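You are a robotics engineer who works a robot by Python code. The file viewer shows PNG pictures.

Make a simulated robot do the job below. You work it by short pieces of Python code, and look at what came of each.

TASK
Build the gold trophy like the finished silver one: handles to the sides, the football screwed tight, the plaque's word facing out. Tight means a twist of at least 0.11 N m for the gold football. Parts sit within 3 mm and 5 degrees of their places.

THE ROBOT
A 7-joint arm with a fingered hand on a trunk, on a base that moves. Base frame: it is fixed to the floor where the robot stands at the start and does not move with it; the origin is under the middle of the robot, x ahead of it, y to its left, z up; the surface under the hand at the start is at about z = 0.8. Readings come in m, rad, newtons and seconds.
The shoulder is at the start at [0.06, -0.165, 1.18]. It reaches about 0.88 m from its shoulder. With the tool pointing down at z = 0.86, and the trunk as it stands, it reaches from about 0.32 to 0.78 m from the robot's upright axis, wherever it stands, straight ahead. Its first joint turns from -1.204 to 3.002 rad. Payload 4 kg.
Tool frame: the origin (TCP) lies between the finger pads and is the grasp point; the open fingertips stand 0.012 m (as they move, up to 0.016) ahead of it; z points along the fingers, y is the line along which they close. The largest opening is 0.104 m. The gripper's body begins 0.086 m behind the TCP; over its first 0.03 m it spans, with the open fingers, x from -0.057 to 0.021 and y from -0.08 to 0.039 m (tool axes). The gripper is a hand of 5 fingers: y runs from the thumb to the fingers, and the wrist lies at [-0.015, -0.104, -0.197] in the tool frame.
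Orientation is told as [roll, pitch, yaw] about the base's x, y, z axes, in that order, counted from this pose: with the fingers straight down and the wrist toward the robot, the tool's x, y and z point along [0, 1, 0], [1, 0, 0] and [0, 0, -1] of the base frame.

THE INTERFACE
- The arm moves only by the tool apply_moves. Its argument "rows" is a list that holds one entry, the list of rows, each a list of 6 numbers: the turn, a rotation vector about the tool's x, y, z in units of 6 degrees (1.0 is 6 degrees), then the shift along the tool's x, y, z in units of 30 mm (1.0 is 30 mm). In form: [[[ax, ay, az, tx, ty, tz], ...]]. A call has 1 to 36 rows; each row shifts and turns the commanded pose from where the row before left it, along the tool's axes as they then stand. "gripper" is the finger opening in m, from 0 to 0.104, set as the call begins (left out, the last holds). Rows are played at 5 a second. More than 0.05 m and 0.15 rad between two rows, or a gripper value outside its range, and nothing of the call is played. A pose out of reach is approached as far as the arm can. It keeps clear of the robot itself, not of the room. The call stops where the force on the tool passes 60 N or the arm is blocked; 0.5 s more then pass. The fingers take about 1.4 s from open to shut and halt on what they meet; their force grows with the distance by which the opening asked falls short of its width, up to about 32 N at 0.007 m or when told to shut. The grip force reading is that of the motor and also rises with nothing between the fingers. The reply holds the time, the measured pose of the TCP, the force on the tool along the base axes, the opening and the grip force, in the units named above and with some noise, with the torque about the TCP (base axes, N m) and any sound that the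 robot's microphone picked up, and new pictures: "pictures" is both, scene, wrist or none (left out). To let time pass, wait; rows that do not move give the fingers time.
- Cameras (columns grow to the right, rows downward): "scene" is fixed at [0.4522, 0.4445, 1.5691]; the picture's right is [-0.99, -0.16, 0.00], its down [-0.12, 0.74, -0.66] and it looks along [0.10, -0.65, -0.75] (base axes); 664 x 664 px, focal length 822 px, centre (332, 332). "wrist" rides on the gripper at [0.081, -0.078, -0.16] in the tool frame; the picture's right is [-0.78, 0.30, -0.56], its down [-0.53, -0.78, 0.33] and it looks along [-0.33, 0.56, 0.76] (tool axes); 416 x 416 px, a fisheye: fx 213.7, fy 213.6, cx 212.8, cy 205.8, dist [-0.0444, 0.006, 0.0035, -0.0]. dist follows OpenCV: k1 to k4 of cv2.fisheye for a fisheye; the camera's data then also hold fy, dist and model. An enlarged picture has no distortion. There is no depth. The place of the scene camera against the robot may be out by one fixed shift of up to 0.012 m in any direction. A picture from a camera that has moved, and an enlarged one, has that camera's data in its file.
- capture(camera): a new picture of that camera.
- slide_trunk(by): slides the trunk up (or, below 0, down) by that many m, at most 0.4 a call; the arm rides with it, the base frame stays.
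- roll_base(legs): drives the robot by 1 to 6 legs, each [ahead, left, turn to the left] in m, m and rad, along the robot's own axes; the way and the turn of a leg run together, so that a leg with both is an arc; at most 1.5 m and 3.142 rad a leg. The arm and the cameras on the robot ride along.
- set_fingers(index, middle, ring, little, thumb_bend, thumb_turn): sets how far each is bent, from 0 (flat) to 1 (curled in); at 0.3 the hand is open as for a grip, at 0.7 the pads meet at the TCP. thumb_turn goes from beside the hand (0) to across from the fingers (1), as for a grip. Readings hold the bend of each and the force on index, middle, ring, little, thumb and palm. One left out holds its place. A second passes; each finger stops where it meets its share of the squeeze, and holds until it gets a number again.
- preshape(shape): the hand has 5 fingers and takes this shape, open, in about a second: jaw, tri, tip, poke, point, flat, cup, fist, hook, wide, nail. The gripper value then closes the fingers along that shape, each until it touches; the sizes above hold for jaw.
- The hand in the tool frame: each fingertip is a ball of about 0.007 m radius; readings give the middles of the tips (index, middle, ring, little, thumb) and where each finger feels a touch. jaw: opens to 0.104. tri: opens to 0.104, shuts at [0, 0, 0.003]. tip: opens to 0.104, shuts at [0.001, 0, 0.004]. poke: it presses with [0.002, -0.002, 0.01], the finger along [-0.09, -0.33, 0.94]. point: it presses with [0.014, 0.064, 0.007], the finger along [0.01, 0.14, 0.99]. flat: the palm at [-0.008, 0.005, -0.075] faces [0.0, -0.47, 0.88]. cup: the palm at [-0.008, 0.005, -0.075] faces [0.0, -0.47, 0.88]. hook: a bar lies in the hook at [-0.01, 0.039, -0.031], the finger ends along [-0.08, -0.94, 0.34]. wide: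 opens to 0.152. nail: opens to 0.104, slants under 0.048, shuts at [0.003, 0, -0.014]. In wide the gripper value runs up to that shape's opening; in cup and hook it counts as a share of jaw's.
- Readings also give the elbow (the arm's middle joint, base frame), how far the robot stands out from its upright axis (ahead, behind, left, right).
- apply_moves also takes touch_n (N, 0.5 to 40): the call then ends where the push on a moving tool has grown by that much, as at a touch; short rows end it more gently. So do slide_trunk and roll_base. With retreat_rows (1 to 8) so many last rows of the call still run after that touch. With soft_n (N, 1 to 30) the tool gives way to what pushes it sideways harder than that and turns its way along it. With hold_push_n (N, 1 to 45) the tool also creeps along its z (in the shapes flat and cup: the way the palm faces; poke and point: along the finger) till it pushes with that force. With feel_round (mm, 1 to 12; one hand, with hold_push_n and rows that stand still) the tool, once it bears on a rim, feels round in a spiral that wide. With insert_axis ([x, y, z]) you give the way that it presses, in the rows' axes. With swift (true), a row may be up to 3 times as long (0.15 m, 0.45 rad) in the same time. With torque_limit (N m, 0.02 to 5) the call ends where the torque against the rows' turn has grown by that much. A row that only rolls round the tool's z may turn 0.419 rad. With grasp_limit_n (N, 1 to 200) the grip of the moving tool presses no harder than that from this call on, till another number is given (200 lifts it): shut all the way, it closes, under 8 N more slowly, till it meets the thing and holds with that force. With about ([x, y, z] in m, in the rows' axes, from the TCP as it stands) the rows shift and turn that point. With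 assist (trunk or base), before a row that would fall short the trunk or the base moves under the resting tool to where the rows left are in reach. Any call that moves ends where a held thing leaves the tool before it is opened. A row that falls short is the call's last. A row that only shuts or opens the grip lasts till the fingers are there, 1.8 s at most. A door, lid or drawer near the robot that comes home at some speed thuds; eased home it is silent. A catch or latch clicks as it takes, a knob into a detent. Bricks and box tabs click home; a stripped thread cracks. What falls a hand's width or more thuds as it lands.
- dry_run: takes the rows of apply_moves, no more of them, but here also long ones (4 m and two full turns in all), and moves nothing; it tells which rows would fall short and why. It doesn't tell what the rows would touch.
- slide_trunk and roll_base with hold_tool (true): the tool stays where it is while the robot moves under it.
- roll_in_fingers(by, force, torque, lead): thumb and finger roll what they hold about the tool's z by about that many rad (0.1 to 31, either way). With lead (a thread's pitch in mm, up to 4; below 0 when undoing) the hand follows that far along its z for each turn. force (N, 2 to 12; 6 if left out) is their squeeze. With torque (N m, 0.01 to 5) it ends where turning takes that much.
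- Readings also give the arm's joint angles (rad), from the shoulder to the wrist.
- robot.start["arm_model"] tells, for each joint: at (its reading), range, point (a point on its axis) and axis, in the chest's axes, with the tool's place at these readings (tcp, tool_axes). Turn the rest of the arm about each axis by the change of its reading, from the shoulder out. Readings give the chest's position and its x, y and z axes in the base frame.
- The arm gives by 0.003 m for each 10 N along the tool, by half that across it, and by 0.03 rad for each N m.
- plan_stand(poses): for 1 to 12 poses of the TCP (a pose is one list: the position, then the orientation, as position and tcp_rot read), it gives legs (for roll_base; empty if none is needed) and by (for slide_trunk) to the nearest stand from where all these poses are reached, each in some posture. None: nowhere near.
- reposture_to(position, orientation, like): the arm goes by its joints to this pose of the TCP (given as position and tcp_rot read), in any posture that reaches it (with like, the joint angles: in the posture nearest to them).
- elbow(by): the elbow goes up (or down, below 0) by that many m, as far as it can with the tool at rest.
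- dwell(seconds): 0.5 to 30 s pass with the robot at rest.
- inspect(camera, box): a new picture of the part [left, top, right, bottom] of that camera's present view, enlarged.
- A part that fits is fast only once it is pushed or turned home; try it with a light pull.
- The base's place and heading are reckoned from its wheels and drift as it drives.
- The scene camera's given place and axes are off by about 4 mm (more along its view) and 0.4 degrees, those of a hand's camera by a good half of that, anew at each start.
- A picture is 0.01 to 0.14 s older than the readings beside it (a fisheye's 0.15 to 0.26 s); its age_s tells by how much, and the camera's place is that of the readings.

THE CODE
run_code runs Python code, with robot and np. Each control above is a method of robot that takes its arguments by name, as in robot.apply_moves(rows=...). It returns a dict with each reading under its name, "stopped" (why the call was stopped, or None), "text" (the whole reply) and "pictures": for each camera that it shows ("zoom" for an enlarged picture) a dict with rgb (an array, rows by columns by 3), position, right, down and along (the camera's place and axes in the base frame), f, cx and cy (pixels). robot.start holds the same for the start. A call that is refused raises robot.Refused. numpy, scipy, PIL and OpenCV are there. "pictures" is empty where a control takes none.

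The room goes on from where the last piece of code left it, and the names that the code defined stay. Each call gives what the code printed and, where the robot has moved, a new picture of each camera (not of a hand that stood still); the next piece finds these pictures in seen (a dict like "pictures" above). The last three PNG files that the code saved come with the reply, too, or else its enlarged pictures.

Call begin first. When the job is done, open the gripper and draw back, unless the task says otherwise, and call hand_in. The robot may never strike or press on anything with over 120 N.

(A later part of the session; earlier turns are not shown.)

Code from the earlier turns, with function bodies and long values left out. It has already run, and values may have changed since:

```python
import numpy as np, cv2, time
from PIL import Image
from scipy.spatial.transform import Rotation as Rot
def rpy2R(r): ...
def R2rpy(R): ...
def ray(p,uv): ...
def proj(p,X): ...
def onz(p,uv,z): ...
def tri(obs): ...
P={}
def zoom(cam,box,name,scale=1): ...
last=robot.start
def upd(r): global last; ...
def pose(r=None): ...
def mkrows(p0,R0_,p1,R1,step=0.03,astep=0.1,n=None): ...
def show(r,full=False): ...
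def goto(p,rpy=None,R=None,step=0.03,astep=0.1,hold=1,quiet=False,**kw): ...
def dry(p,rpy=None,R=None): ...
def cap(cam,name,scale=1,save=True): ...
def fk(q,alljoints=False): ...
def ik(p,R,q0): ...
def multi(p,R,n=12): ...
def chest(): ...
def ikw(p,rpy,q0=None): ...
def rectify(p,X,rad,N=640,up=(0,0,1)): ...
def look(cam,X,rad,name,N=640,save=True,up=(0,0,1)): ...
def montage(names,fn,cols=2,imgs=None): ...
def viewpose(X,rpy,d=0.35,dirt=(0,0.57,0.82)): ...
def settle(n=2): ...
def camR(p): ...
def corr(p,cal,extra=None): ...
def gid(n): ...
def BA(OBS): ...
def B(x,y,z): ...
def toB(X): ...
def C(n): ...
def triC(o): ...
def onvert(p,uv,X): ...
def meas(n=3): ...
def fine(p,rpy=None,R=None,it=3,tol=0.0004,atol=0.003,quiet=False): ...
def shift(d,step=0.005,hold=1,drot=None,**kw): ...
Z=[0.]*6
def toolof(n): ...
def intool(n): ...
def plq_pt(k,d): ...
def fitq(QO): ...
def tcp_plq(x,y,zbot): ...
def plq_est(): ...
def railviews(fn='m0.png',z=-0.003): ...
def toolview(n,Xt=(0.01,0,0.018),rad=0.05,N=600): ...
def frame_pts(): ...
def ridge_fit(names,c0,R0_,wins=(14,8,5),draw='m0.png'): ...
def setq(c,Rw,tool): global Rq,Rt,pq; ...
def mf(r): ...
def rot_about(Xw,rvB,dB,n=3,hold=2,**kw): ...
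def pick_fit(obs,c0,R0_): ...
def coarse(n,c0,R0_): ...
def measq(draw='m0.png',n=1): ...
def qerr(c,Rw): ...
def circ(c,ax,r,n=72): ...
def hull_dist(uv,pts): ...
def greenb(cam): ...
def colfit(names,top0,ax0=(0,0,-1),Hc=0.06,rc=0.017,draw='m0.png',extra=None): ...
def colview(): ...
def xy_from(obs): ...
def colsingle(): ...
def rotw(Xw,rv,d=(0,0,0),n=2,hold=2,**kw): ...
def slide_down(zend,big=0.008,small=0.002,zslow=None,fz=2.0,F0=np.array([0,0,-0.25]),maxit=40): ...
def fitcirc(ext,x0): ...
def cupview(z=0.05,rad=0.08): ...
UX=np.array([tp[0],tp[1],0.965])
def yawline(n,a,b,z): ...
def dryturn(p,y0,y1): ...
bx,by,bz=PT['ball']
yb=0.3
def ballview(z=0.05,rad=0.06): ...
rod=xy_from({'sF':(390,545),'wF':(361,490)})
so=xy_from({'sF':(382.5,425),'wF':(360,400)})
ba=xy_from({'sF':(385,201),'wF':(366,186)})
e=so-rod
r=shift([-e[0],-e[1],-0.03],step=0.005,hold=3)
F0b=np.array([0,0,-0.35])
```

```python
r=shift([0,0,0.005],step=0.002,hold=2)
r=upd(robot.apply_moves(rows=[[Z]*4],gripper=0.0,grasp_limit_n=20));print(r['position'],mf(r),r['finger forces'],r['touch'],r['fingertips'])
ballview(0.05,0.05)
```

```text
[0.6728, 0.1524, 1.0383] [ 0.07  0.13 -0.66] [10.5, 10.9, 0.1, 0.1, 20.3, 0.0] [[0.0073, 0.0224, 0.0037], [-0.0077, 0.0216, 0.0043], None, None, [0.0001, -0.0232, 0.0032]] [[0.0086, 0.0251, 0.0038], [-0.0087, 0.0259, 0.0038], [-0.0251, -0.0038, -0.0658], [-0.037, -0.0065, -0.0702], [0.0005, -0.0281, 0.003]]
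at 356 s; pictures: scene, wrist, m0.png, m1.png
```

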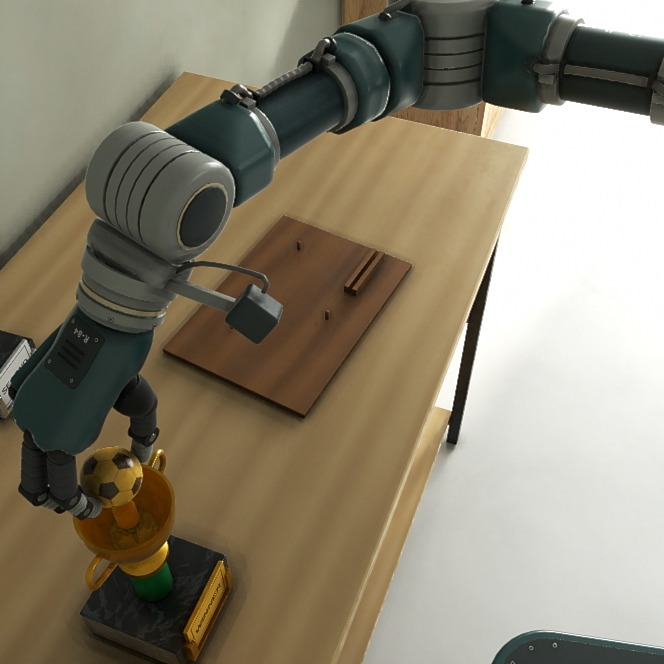

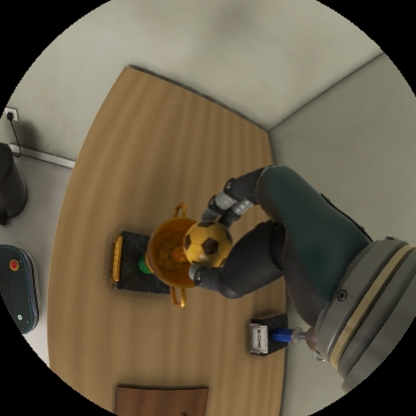

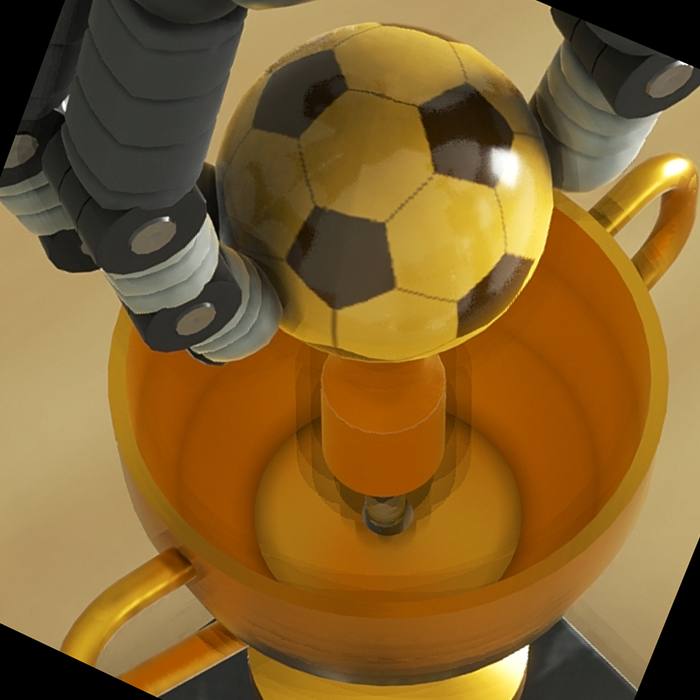

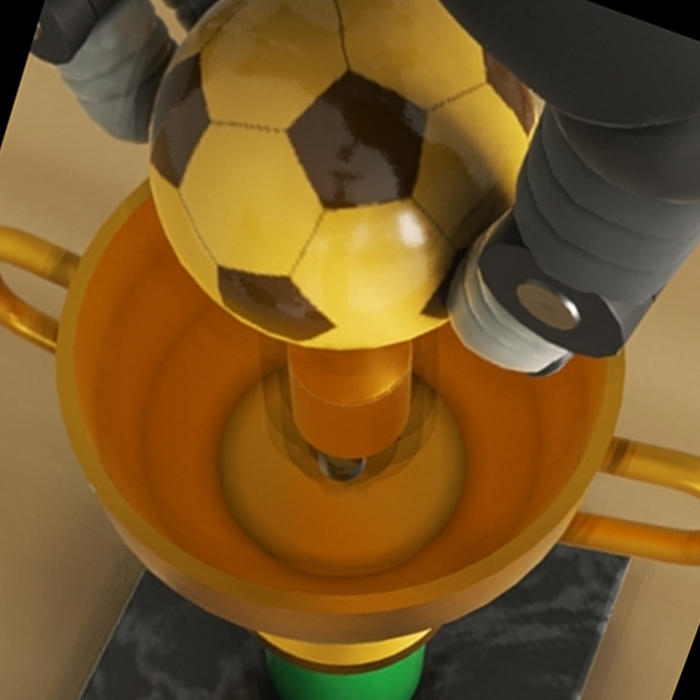

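```python
r=shift([-0.0012,0.0009,-0.001],hold=2)
r=upd(robot.apply_moves(rows=[[Z]*10],hold_push_n=2));print(r['text'])
ballview(0.05,0.05)
```

```text
clock: 358.9
position: [0.6716, 0.1528, 1.0292]
tcp_rot: [0.0, 0.005, 1.002]
wrist_force: [0.1, 0.1, -0.6]
mean force: [0.24, 0.09, -0.54]
wrist_torque: [-0.03, -0.01, -0.01]
opening: 0.0355
gripper_force: 20.1
shape: tri
bend: [0.56, 0.55, 1.0, 1.0, 0.55, 1.0]
finger forces: [10.4, 11.0, 0.1, 0.0, 20.3, 0.0]
fingertips: [[0.0086, 0.0251, 0.0038], [-0.0087, 0.0259, 0.0038], [-0.0251, -0.0038, -0.0658], [-0.037, -0.0065, -0.0702], [0.0005, -0.0281, 0.003]]
touch: [[0.007, 0.0222, 0.0039], [-0.0073, 0.0224, 0.0042], -, -, [0.0, -0.0226, 0.0033]]
joint angles: [1.417, 0.452, -1.391, 1.573, 1.36, -1.045, 0.113]
elbow: [0.4604, -0.2129, 1.2008]
joints allow a turn about the tool's z of: [3.142, -1.745]
trunk travel left (down, up): [-0.735, 0.175]
robot x, y, heading: [0.0888, 0.0789, -0.001]
stands out: [0.645, 0.24, 0.24, 0.368]
chest position: [0.096, 0.0782, 1.2394]
chest axes: [[1.0, -0.0001, -0.0032], [0.0001, 1.0, 0.0017], [0.0032, -0.0017, 1.0]]
at 359 s; pictures: scene, wrist, m0.png, m1.png
```

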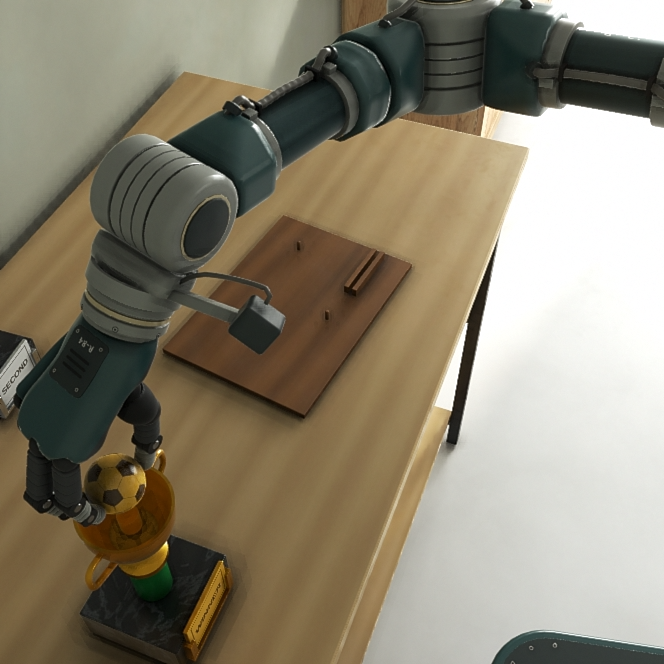

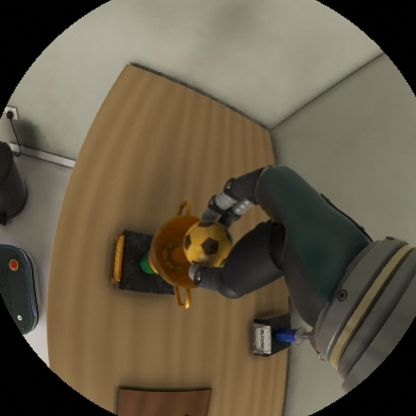

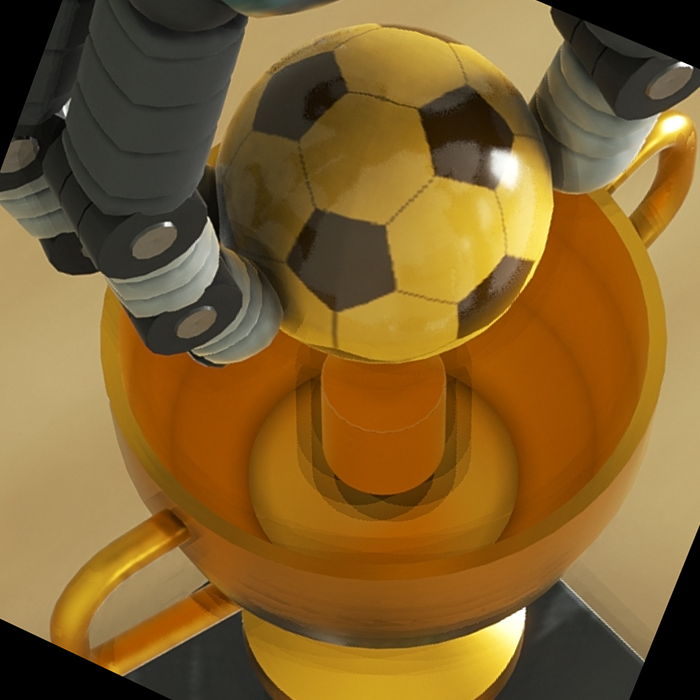

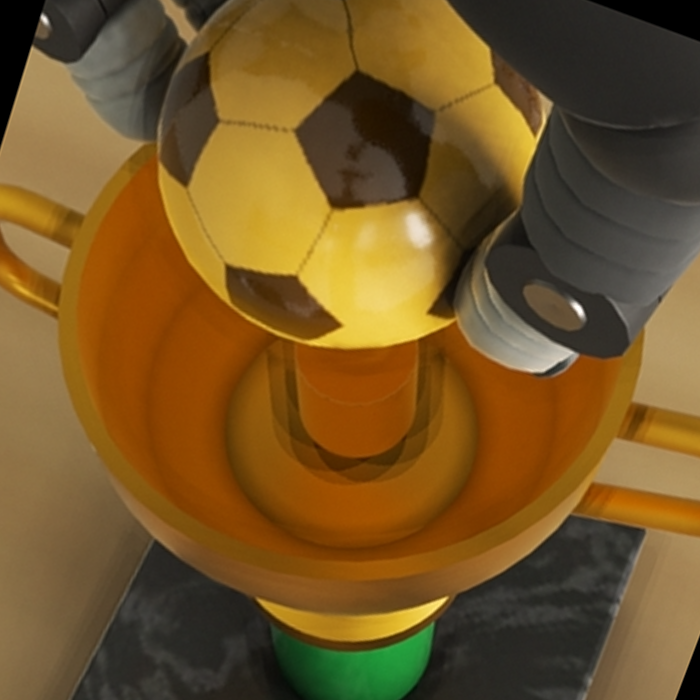

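```python
for i in range(4):
    r=upd(robot.apply_moves(rows=[[Z]*6],hold_push_n=2));print(r['position'],mf(r),r['stopped'])
    if mf(r)[2]>1.0: break
ballview(0.05,0.05)
```

```text
[0.672, 0.1528, 1.0246] [ 0.09 -0.22 -0.73] None
[0.672, 0.1529, 1.0245] [ 1.45 -1.36  1.52] None
at 362 s; pictures: scene, wrist, m0.png, m1.png
```

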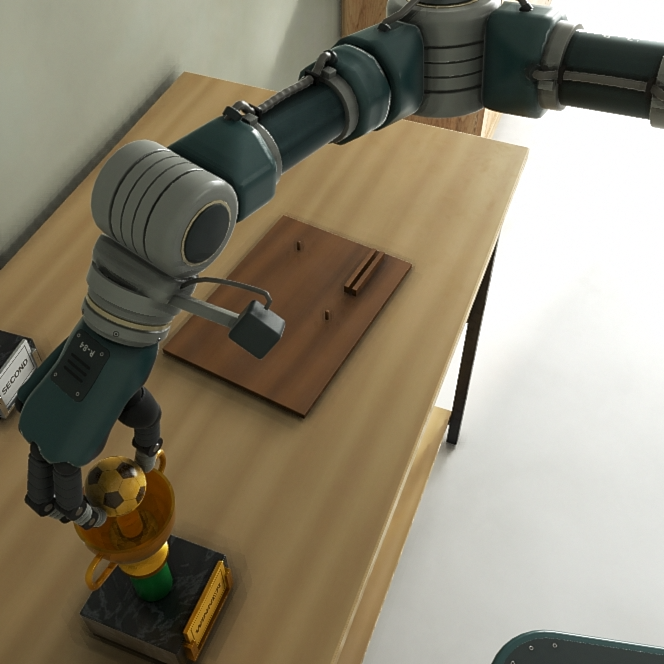

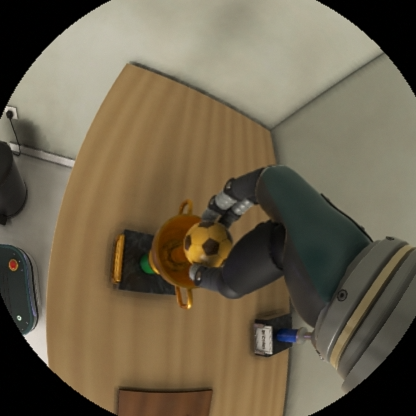

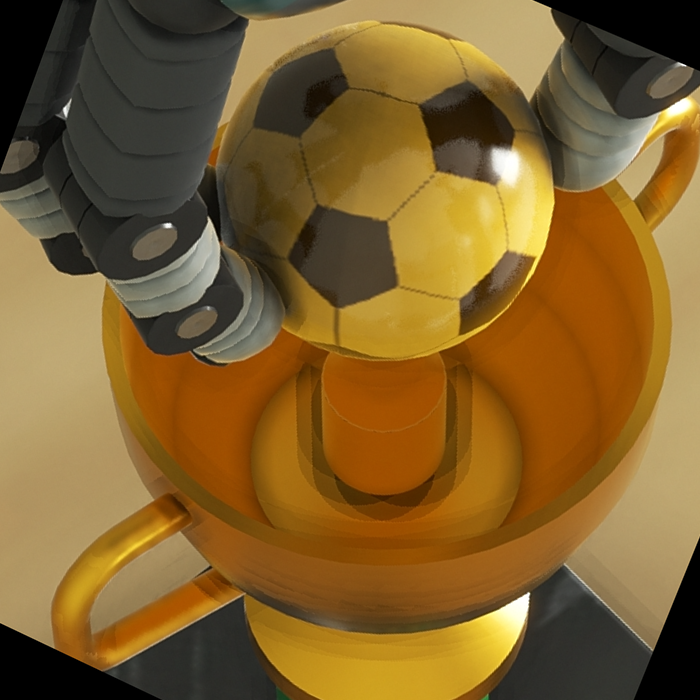

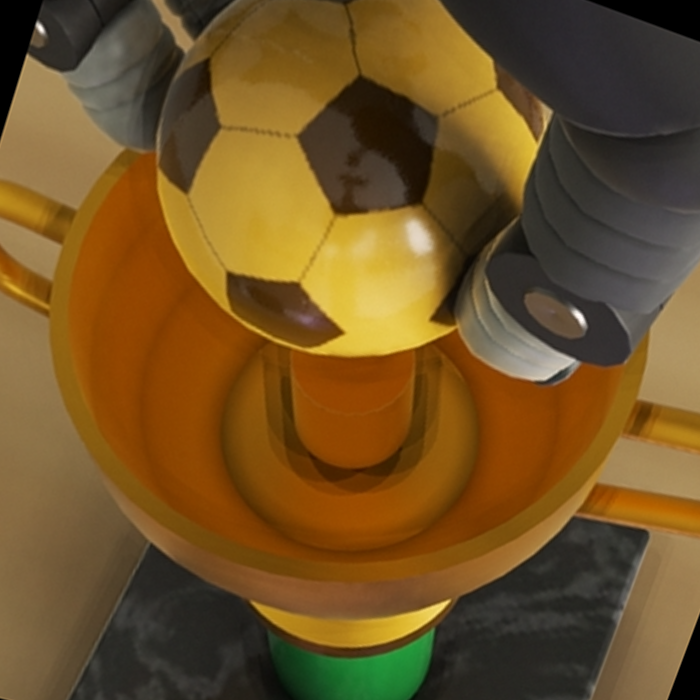

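```python
def tq(n=4):
    rs_=[upd(robot.apply_moves(rows=[[Z]])) for i in range(n)]
    return np.mean([r['wrist_torque'] for r in rs_],0),np.mean([r['wrist_force'] for r in rs_],0)
def turn(a,rate=0.1,d=(0,0,0),hold=2,**kw):
    n=max(1,int(np.ceil(abs(a)/rate)));p0,Rc=pose();rows=[];R=Rc.copy()
    for i in range(n):
        rows.append([0.,0.,float(a/n/np.radians(6))]+[float(x) for x in R.T@np.array(d)/n/0.03]);R=R@Rot.from_rotvec([0,0,a/n]).as_matrix()
    return upd(robot.apply_moves(rows=[rows+[Z]*hold],**kw))
print(tq(6))
d=np.array([0.0004,-0.0004,0])
for i in range(4):
    r=turn(0.4,rate=0.08,d=d,hold=3,hold_push_n=2,torque_limit=0.1);F=mf(r)
    print(r['position'],r['tcp_rot'],F,r['wrist_torque'],r['stopped'],r['finger forces'],[l for l in r['text'].split('\n') if 'sound' in l.lower()])
    d=np.r_[np.clip(F[:2]*0.00025,-0.001,0.001),0]
    if r['stopped'] or np.linalg.norm(F[:2])>6: break
print(tq(6));print(last['joint angles'])
ballview(0.04,0.075)
```

```text
(array([ 0.0017, -0.005 ,  0.0083]), array([ 1.3   , -2.55  ,  1.3167]))
[0.6722, 0.1527, 1.0243] [0.002, -0.002, 0.6] [ 2.41 -1.38  1.53] [0.03, -0.03, -0.03] None [10.8, 12.5, 0.0, 0.1, 19.8, 0.0] []
[0.673, 0.1522, 1.0248] [0.001, -0.001, 0.201] [0.8  0.31 1.42] [0.0, -0.04, 0.04] None [10.5, 11.4, 0.0, 0.0, 20.2, 0.0] []
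[0.6732, 0.152, 1.0247] [0.0, -0.001, -0.199] [1.2  1.23 2.02] [-0.02, -0.02, 0.0] None [10.7, 10.9, 0.1, 0.0, 20.2, 0.0] []
[0.6733, 0.1524, 1.0248] [-0.007, -0.005, -0.603] [2.89 0.   1.04] [0.02, -0.02, 0.04] None [10.8, 11.7, 0.0, 0.1, 19.1, 0.0] []
(array([0.02  , 0.0067, 0.0183]), array([ 2.9167, -0.0833,  1.    ]))
[1.391, 0.115, -1.396, 1.497, 0.74, -1.916, 1.796]
at 374 s; pictures: scene, wrist, m0.png, m1.png
```

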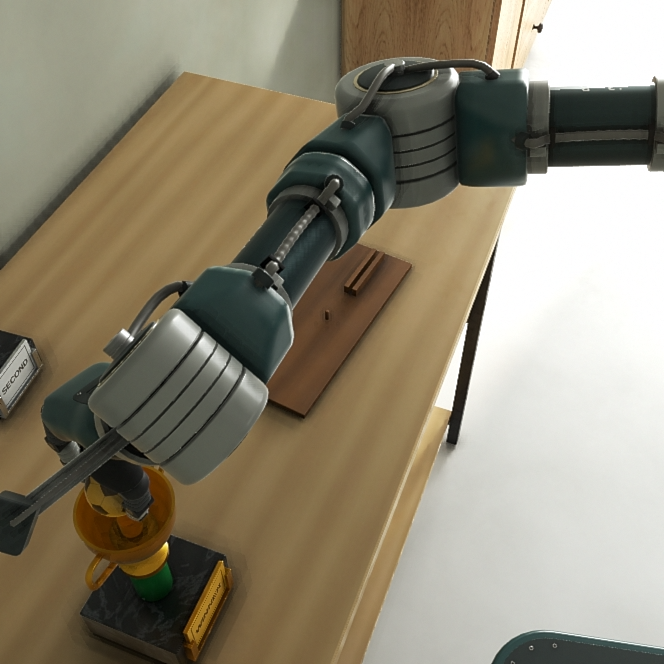

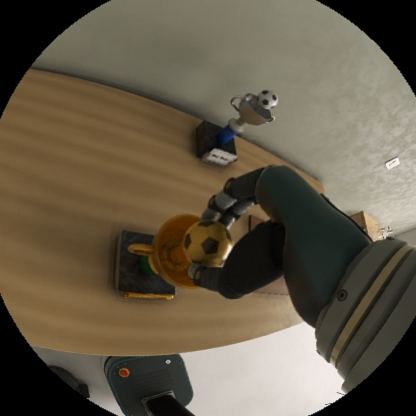

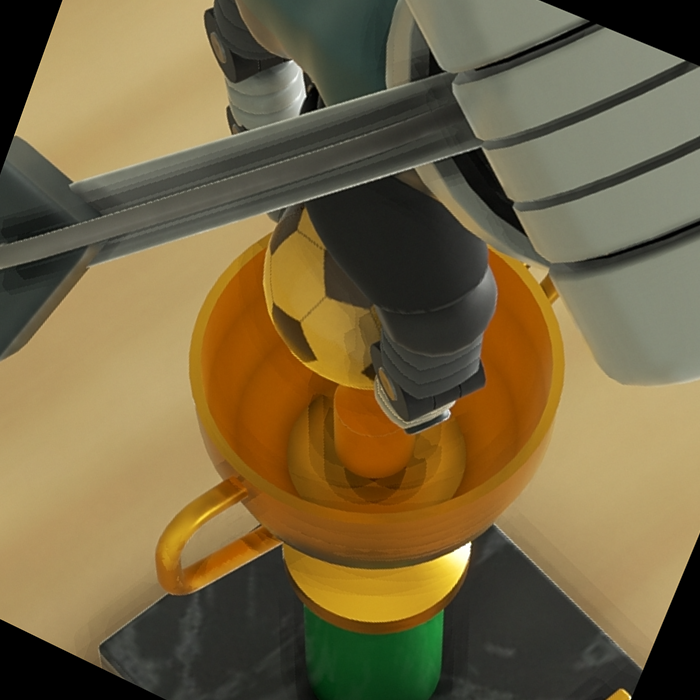

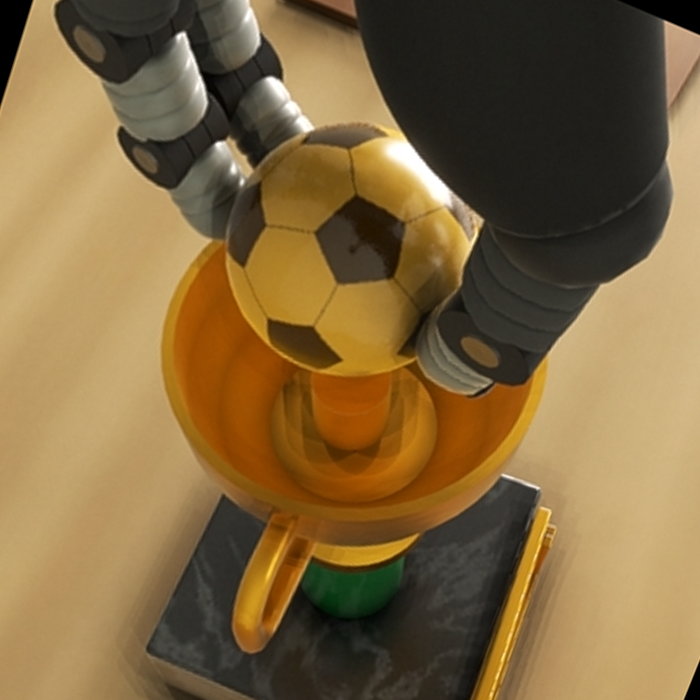

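```python
r=shift([0.0007,0,0.0006],hold=4);print(r['position'],mf(r))
for i in range(5):
    r=shift([0,0,0.0006],hold=4);print(r['position'],mf(r))
    if mf(r)[2]<-2.0: break
pull_ok=mf(r)[2]<-2.0
r=shift([0,0,-0.0008],hold=4);print(r['position'],mf(r),pull_ok)
```

```text
[0.6735, 0.1523, 1.0247] [ 1.92 -1.12  0.97]
[0.6735, 0.1524, 1.0247] [ 1.61 -1.47  1.59]
[0.674, 0.152, 1.0237] [ 0.79 -0.58 -0.7 ]
[0.674, 0.152, 1.0237] [ 0.96 -0.1  -0.98]
[0.6742, 0.1521, 1.024] [ 0.47  0.37 -3.76]
[0.6742, 0.152, 1.024] [ 0.33  0.14 -3.83] True
at 381 s; pictures: scene, wrist
```

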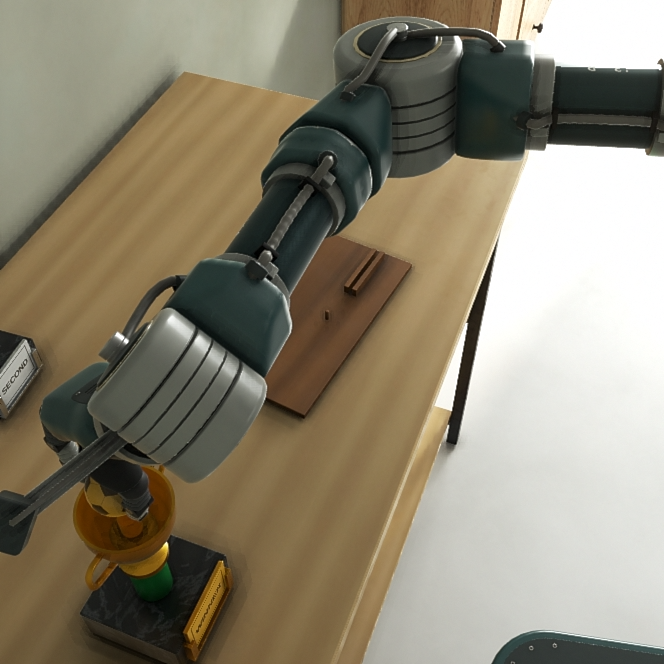

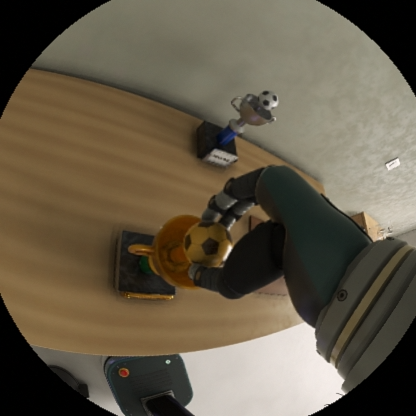

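```python
def sounds(r): return [l for l in r['text'].split('\n') if any(w in l.lower() for w in('sound','heard','crack','thud','click'))]
CEN=np.array([0.6730,0.1525]);zc=1.0235;total=1.6
def regrip(y,z,g=5):
    r=upd(robot.apply_moves(rows=[[Z]*4],gripper=0.062))
    assert max(r['finger forces'])<0.5,r['finger forces']
    goto([CEN[0],CEN[1],z],[0,0,y],astep=0.14,hold=2,quiet=True)
    fine([CEN[0],CEN[1],z],[0,0,y],it=1,tol=0.0013,atol=0.012,quiet=True)
    upd(robot.apply_moves(rows=[[Z]*2],gripper=0.051,grasp_limit_n=g))
    r=upd(robot.apply_moves(rows=[[Z]*8],gripper=0.0,grasp_limit_n=g))
    print('grip',r['position'],r['tcp_rot'],mf(r),r['finger forces'],np.array([t for t in r['touch'] if t is not None]).round(4).tolist());return r
def stroke(yend,chunk=0.4,lim=0.08,push=2.5):
    global total
    d=np.zeros(3)
    while last['tcp_rot'][2]>yend+0.1:
        y0=last['tcp_rot'][2]
        r=turn(min(chunk,y0-yend),rate=0.08,d=d,hold=3,hold_push_n=push,torque_limit=lim);F=mf(r);total+=y0-r['tcp_rot'][2]
        print(' ',r['position'],r['tcp_rot'][2],F,r['wrist_torque'][2],r['stopped'],sounds(r))
        d=np.r_[np.clip(F[:2]*0.0003,-0.001,0.001),0]
        if r['stopped'] or np.linalg.norm(F[:2])>4.5 or r['wrist_torque'][2]>0.085: return False
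    return True
shift([0,0,-0.001],hold=2);print(mf(last))
regrip(1.9,zc);print(last['joint angles'])
p,R=pose();look('wrist',p+R@[0,0,0.02],0.06,'k0',N=450,save=False)
ok=stroke(-0.4);print(ok,total,tq(5))
p,R=pose();look('wrist',p+R@[0,0,0.02],0.06,'k1',N=450,save=False);montage(['k0','k1'],'m0.png')
```

```text
[ 0.09  0.42 -0.63]
grip [0.6717, 0.153, 1.0228] [0.003, 0.0, 1.902] [-0.09 -0.4  -0.11] [2.2, 2.4, 0.0, 0.0, 5.6, 0.1] [[0.0075, 0.0203, 0.004], [-0.0069, 0.0201, 0.0037], [0.0002, -0.0244, 0.0038]]
[1.426, 0.264, -1.333, 1.098, 1.927, -1.388, -1.119]
  [0.6726, 0.1536, 1.0218] 1.503 [-0.48  0.31  3.17] 0.01 None []
  [0.6734, 0.1539, 1.0231] 1.104 [0.61 0.45 1.92] 0.06 None []
  [0.6733, 0.1538, 1.023] 0.706 [1.21 0.45 2.28] 0.04 None []
  [0.6738, 0.1537, 1.0228] 0.303 [ 0.66 -2.24  2.19] 0.02 None []
  [0.6744, 0.1522, 1.0214] -0.094 [ 0.39 -2.68  2.19] 0.04 None []
  [0.6744, 0.1519, 1.0213] -0.396 [ 0.27 -1.54  2.35] 0.03 None []
True 3.898 (array([-0.002, -0.01 ,  0.022]), array([ 0.08, -0.8 ,  2.52]))
at 406 s; pictures: scene, wrist, m0.png
```

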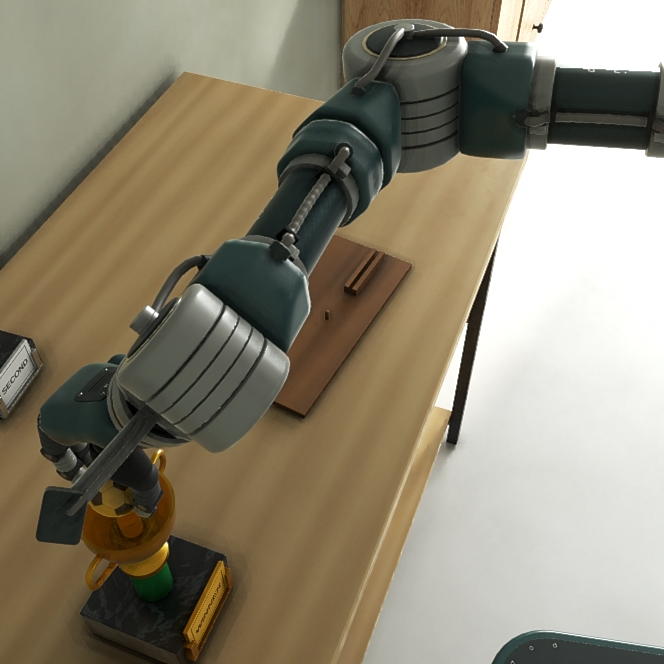

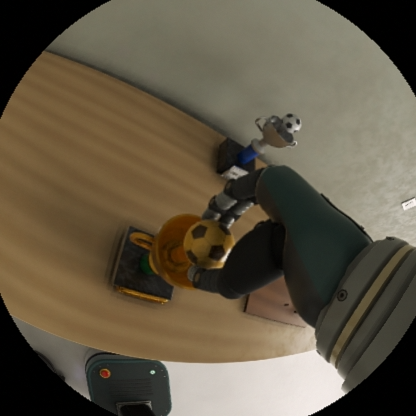

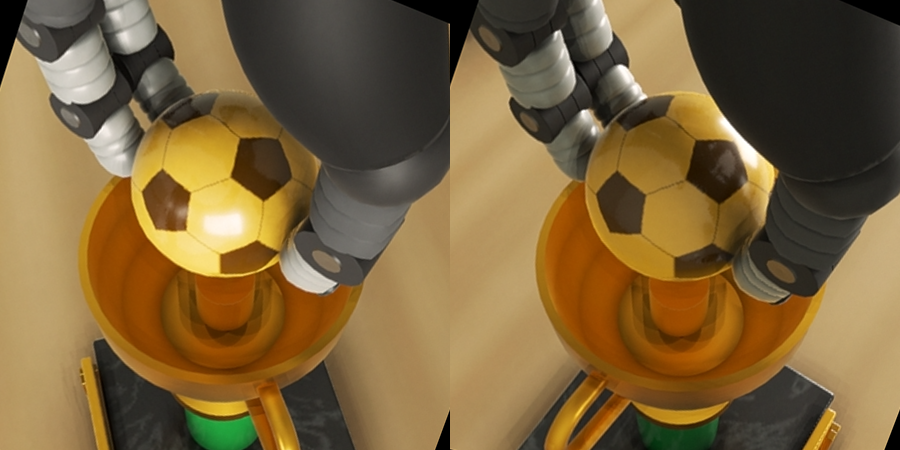

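```python
for k in range(3):
    zc-=0.0004
    regrip(1.9,zc)
    p,R=pose();look('wrist',p+R@[0,0,0.02],0.06,'k0',N=450,save=False)
    ok=stroke(-0.4);T_,F_=tq(5);print(ok,round(total,2),T_,F_)
    p,R=pose();look('wrist',p+R@[0,0,0.02],0.06,'k1',N=450,save=False);montage(['k0','k1'],'m0.png')
    if not ok or T_[2]>0.06: break
```

```text
grip [0.6733, 0.1525, 1.0237] [-0.003, 0.003, 1.902] [-0.1   0.1  -0.12] [2.9, 2.3, 0.0, 0.1, 5.1, 0.1] [[0.0081, 0.0221, 0.0036], [-0.0077, 0.0206, 0.0046], [0.0, -0.0232, 0.0037]]
  [0.6737, 0.1522, 1.0228] 1.499 [0.38 0.44 2.44] 0.01 None []
  [0.6738, 0.1521, 1.0226] 1.105 [ 0.55 -0.41  2.33] 0.01 None []
  [0.6738, 0.1519, 1.0223] 0.699 [ 1.63 -1.39  2.52] -0.05 None []
  [0.6742, 0.1525, 1.023] 0.301 [ 0.03 -0.61  2.55] 0.02 None []
  [0.6739, 0.1523, 1.0227] -0.099 [ 0.19 -0.34  2.43] 0.03 None []
  [0.6727, 0.1512, 1.0213] -0.397 [ 0.3  -0.71  2.37] 0.05 None []
True 6.2 [0.014 0.014 0.008] [ 0.34 -0.32  3.16]
grip [0.675, 0.1524, 1.0225] [0.0, 0.001, 1.896] [-0.25  0.38 -0.22] [2.9, 2.1, 0.0, 0.0, 4.7, 0.0] [[0.0068, 0.0218, 0.0037], [-0.0069, 0.022, 0.0039], [0.0, -0.0232, 0.0029]]
  [0.6731, 0.1527, 1.0216] 1.495 [0.26 0.41 2.97] 0.01 None []
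  [0.6731, 0.1527, 1.0213] 1.102 [ 0.24 -0.4   2.55] 0.03 None []
  [0.6732, 0.1522, 1.0212] 0.696 [ 0.45 -1.48  2.37] 0.01 None []
  [0.6736, 0.1516, 1.0213] 0.304 [ 0.19 -1.09  2.85] 0.02 None []
  [0.6735, 0.1515, 1.0212] -0.099 [-0.53  0.07  1.79] 0.01 None []
  [0.6734, 0.1513, 1.0207] -0.399 [-0.77 -0.28  2.26] 0.05 None []
True 8.49 [0.006 0.034 0.024] [-0.56 -0.52  3.  ]
grip [0.6725, 0.152, 1.0223] [-0.001, 0.003, 1.895] [ 0.23 -0.15  0.06] [1.8, 2.2, 0.0, 0.0, 4.5, 0.1] [[0.0068, 0.0211, 0.0029], [-0.0068, 0.0208, 0.0029], [-0.0001, -0.0234, 0.0033]]
  [0.6727, 0.1527, 1.0217] 1.503 [2.03 0.01 2.93] 0.0 None []
  [0.6732, 0.1527, 1.0217] 1.102 [1.03 0.14 2.42] -0.01 None []
  [0.6731, 0.1526, 1.0215] 0.704 [0.04 0.18 2.23] 0.04 None []
  [0.6731, 0.1527, 1.0222] 0.303 [ 0.93 -0.26  2.45] 0.03 None []
  [0.6732, 0.1526, 1.022] -0.1 [ 0.61 -0.35  2.88] 0.03 None []
  [0.6733, 0.1525, 1.022] -0.398 [ 0.3  -0.11  2.8 ] 0.02 None []
True 10.79 [-0.004  0.004  0.02 ] [0.42 0.24 1.7 ]
at 476 s; pictures: scene, wrist, m0.png
```

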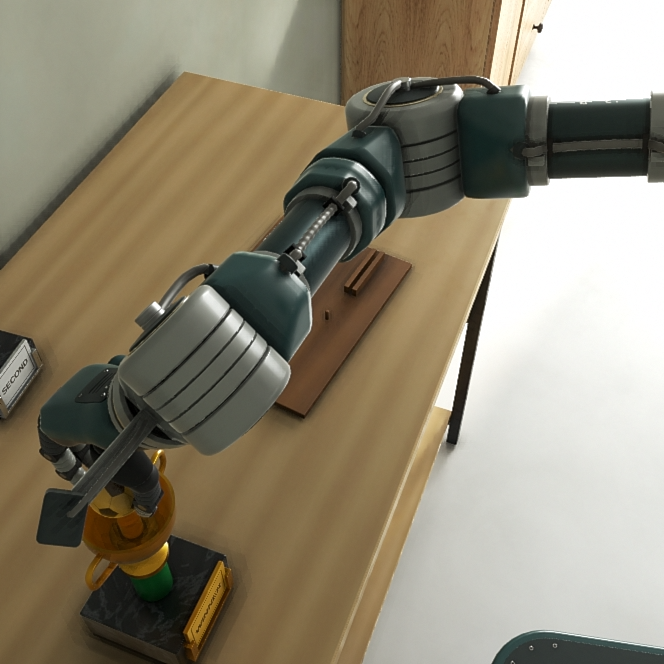

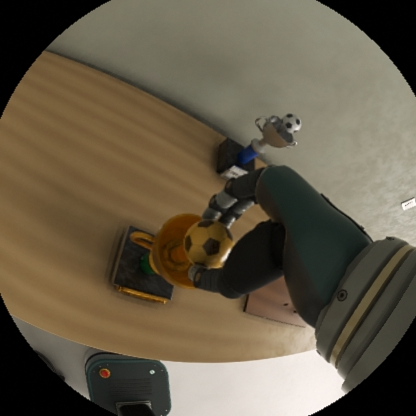

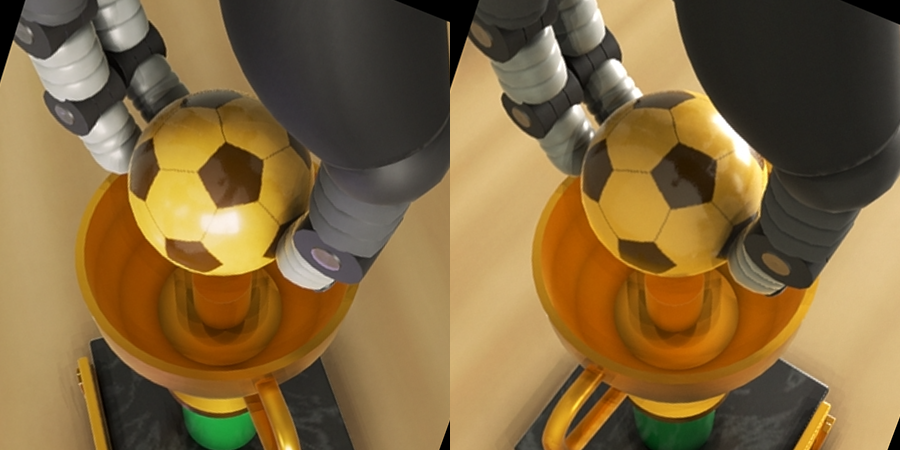

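```python
GX=np.array([0.6732,0.1533,0.985]);hs=[]
for k in range(3):
    zc-=0.0004
    regrip(1.9,zc)
    ok=stroke(1.1)
    look('scene',GX,0.06,f'g{k}',N=450,save=False);hs.append(f'g{k}')
    if ok: ok=stroke(-0.4)
    T_,F_=tq(5);print(ok,round(total,2),T_,F_)
    if not ok or T_[2]>0.06: break
montage(hs,'m0.png',cols=3)
```

```text
grip [0.6733, 0.1519, 1.0236] [0.0, 0.0, 1.9] [-0.3   0.53  0.07] [3.0, 2.9, 0.0, 0.0, 4.8, 0.0] [[0.0077, 0.0221, 0.0036], [-0.007, 0.022, 0.0044], [-0.0009, -0.0232, 0.0024]]
  [0.6732, 0.1526, 1.0213] 1.5 [-0.3   0.83  3.27] 0.01 None []
  [0.6731, 0.1523, 1.0212] 1.1 [1.28 1.2  2.55] 0.04 None []
  [0.6738, 0.152, 1.0216] 0.7 [0.14 0.89 2.67] -0.01 None []
  [0.6737, 0.1519, 1.0214] 0.299 [-0.13  0.82  2.22] 0.01 None []
  [0.6721, 0.151, 1.0208] -0.094 [0.16 0.67 2.75] 0.04 None []
  [0.6719, 0.1511, 1.0207] -0.405 [-0.25 -0.55  2.53] 0.01 None []
True 13.09 [-0.006  0.034  0.006] [ 0.58 -0.74  2.02]
grip [0.6726, 0.1525, 1.0219] [0.001, 0.002, 1.901] [-0.27  0.59  0.17] [3.0, 2.3, 0.0, 0.0, 4.6, 0.0] [[0.0073, 0.0221, 0.0044], [-0.0068, 0.022, 0.0042], [-0.0007, -0.0234, 0.0028]]
  [0.6712, 0.1519, 1.0196] 1.497 [-0.64  0.65  2.77] -0.03 None []
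  [0.6716, 0.1517, 1.0194] 1.102 [-0.09  1.06  2.55] -0.02 None []
  [0.6714, 0.1517, 1.0192] 0.704 [-0.02  0.83  2.69] 0.02 None []
  [0.6746, 0.1531, 1.0195] 0.304 [ 0.48 -0.36  2.42] 0.03 None []
  [0.6744, 0.1532, 1.0193] -0.097 [ 0.   -0.94  2.86] 0.02 None []
  [0.6742, 0.1528, 1.0191] -0.397 [0.32 0.51 2.78] 0.02 None []
True 15.39 [0.008 0.01  0.002] [0.94 0.48 2.  ]
grip [0.6732, 0.1519, 1.0193] [0.002, 0.001, 1.901] [0.06 0.12 0.02] [2.6, 2.4, 0.0, 0.0, 5.0, 0.1] [[0.0071, 0.0223, 0.0041], [-0.0073, 0.0221, 0.0041], [-0.0009, -0.0234, 0.003]]
  [0.6732, 0.153, 1.0189] 1.499 [0.56 0.05 2.51] 0.06 None []
  [0.6732, 0.1528, 1.0186] 1.101 [ 0.49 -0.57  2.83] 0.01 None []
  [0.6733, 0.1528, 1.0192] 0.704 [ 0.06 -0.44  2.22] -0.04 None []
  [0.6732, 0.1527, 1.0188] 0.302 [ 0.26 -0.23  2.47] 0.0 None []
  [0.6731, 0.1527, 1.0187] -0.096 [ 0.17 -0.89  2.61] -0.03 None []
  [0.6732, 0.1513, 1.0189] -0.405 [ 0.18 -1.26  2.34] 0.0 None []
True 17.69 [-0.006 -0.018 -0.012] [ 0.14 -1.12  3.24]
at 547 s; pictures: scene, wrist, m0.png
```

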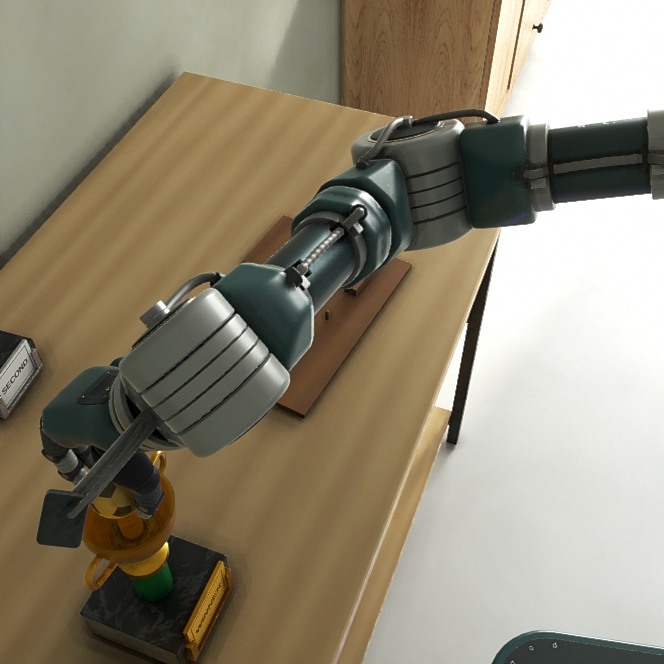

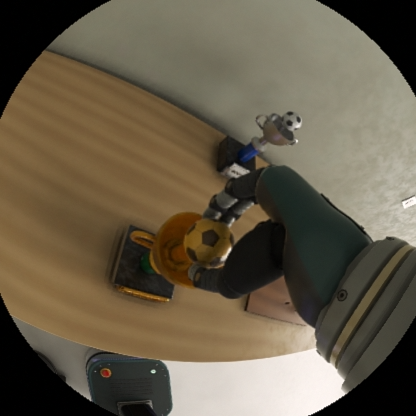

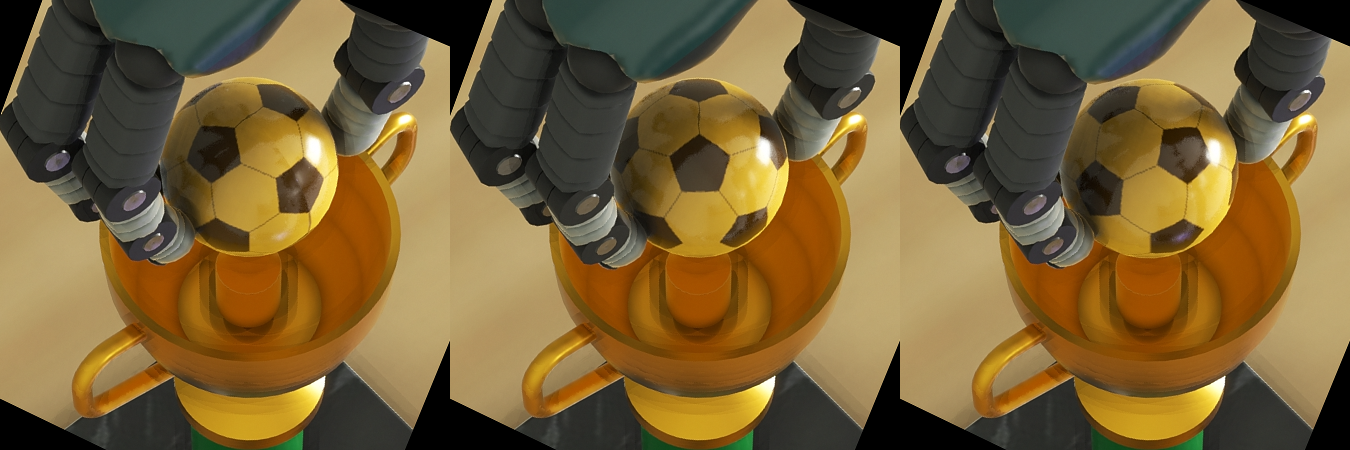

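```python
print(last['elbow'],last['chest position'])
hs=[]
for k in range(3):
    zc-=0.0004
    regrip(1.9,zc)
    ok=stroke(1.1)
    look('scene',GX,0.06,f'g{k+3}',N=450,save=False);hs.append(f'g{k+3}')
    if ok: ok=stroke(-0.4)
    T_,F_=tq(5);print(ok,round(total,2),T_,F_,last['elbow'])
    if not ok or T_[2]>0.06: break
montage(hs,'m0.png',cols=3)
```

```text
[0.4723, -0.1124, 1.127] [0.0935, 0.0785, 1.2347]
grip [0.6733, 0.1528, 1.0199] [-0.007, 0.001, 1.9] [-0.12  0.02  0.26] [2.6, 2.2, 0.0, 0.1, 4.5, 0.0] [[0.0065, 0.0218, 0.0034], [-0.0066, 0.0223, 0.0029], [-0.0001, -0.0231, 0.0034]]
  [0.6738, 0.1516, 1.0198] 1.499 [ 0.6  -0.16  3.02] 0.05 None []
  [0.6737, 0.1513, 1.0195] 1.103 [0.66 0.98 2.64] -0.01 None []
  [0.6724, 0.1517, 1.0193] 0.704 [0.33 0.58 2.43] 0.04 None []
  [0.6725, 0.152, 1.0191] 0.306 [0.21 0.2  1.98] 0.02 None []
  [0.6724, 0.1518, 1.0188] -0.093 [ 0.39 -0.57  2.44] 0.04 None []
  [0.6716, 0.1525, 1.0173] -0.406 [0.62 0.   2.15] 0.02 None []
True 20.0 [-0.01   0.01   0.006] [ 0.12 -0.22  3.22] [0.4722, -0.1123, 1.1231]
grip [0.6731, 0.1533, 1.02] [0.004, -0.003, 1.901] [ 0.26  0.3  -0.09] [2.8, 2.3, 0.0, 0.0, 5.4, 0.0] [[0.0071, 0.0204, 0.0048], [-0.0076, 0.0204, 0.0034], [-0.0006, -0.0238, 0.0029]]
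  [0.6732, 0.1521, 1.0205] 1.499 [1.33 0.32 2.58] -0.02 None []
  [0.6733, 0.1518, 1.0203] 1.105 [ 1.86 -0.93  2.9 ] 0.01 None []
  [0.6734, 0.1526, 1.0196] 0.702 [ 2.13 -1.72  2.43] 0.02 None []
  [0.6735, 0.1521, 1.0195] 0.306 [ 0.09 -0.51  2.62] 0.01 None []
  [0.674, 0.1521, 1.019] -0.096 [ 0.05 -1.13  2.21] 0.04 None []
  [0.6739, 0.1519, 1.0188] -0.399 [-0.31 -1.77  2.73] 0.0 None []
True 22.3 [0.006 0.    0.016] [-0.42 -0.78  1.72] [0.4731, -0.1135, 1.1229]
grip [0.6736, 0.1539, 1.0189] [0.005, -0.002, 1.903] [ 0.61 -0.88 -0.14] [1.6, 1.6, 0.0, 0.0, 5.2, 0.0] [[0.007, 0.0213, 0.0028], [-0.0073, 0.0215, 0.003], [-0.0005, -0.0237, 0.0025]]
  [0.6721, 0.1525, 1.0184] 1.505 [ 1.9  -0.64  3.03] -0.01 None []
  [0.6729, 0.1526, 1.0183] 1.106 [ 1.37 -0.62  2.21] -0.03 None []
  [0.6725, 0.1528, 1.0163] 0.704 [ 0.67 -0.01  2.7 ] 0.02 None []
  [0.6724, 0.1526, 1.0159] 0.307 [ 1.42 -1.35  2.15] 0.01 None []
  [0.6734, 0.1522, 1.0179] -0.094 [ 0.97 -0.63  3.29] 0.03 None []
  [0.6737, 0.152, 1.0178] -0.396 [ 0.5  -0.61  2.67] 0.0 None []
True 24.6 [0.012 0.022 0.006] [0.72 0.1  1.84] [0.4731, -0.1115, 1.1226]
at 617 s; pictures: scene, wrist, m0.png
```

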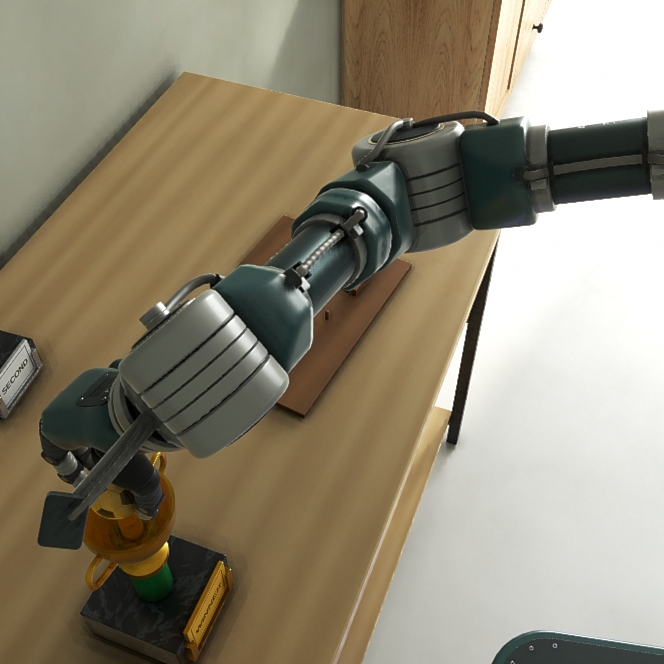

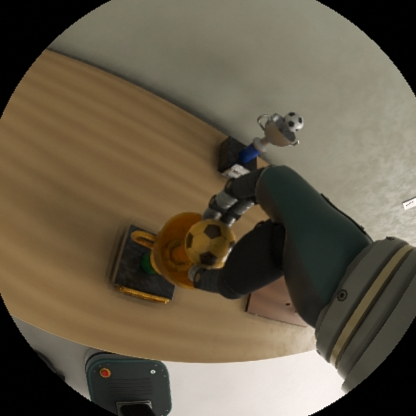

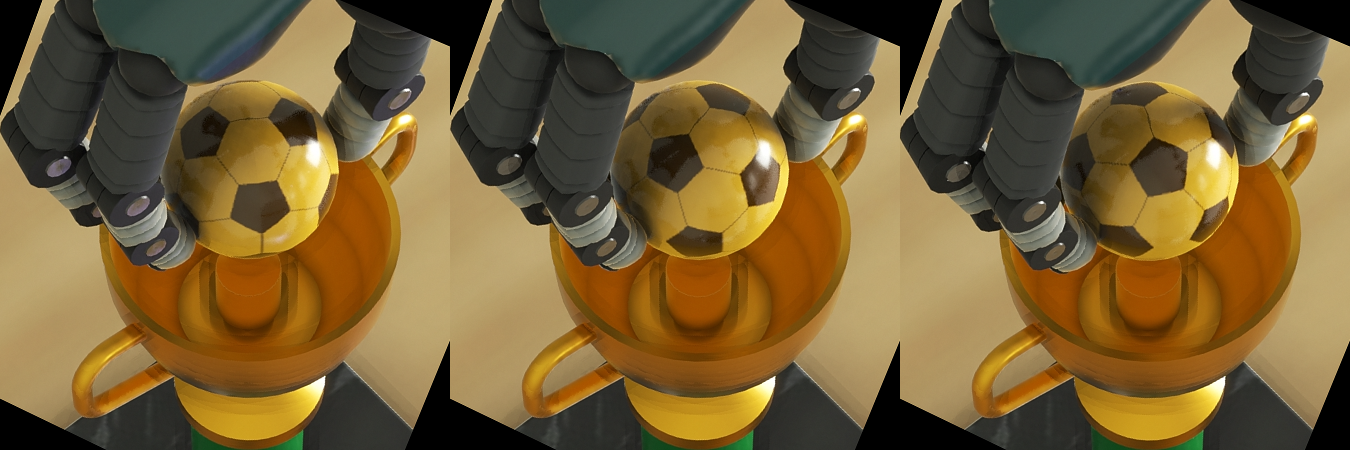

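```python
r=upd(robot.apply_moves(rows=[[Z]*4],gripper=0.062))
goto([CEN[0],CEN[1],zc],[0,0,1.1],astep=0.14,hold=2)
look('scene',UX-[0,0,0.02],0.09,'sV1',N=800)
A=P['sV0']['rgb'];Bb=P['sV1']['rgb']
Image.fromarray(np.dstack([A[...,0],Bb[...,0],Bb[...,0]])).save('m0.png')
```

```text
t 622.0 pos [0.6725, 0.1525, 1.0215] rot [-0.001, 0.002, 1.096] F [-0.5, -0.2, 0.5] T [-0.02, -0.01, 0.0] open 0.0623 gf 0.0 stop None
at 622 s; pictures: scene, wrist, sV1.png, m0.png
```

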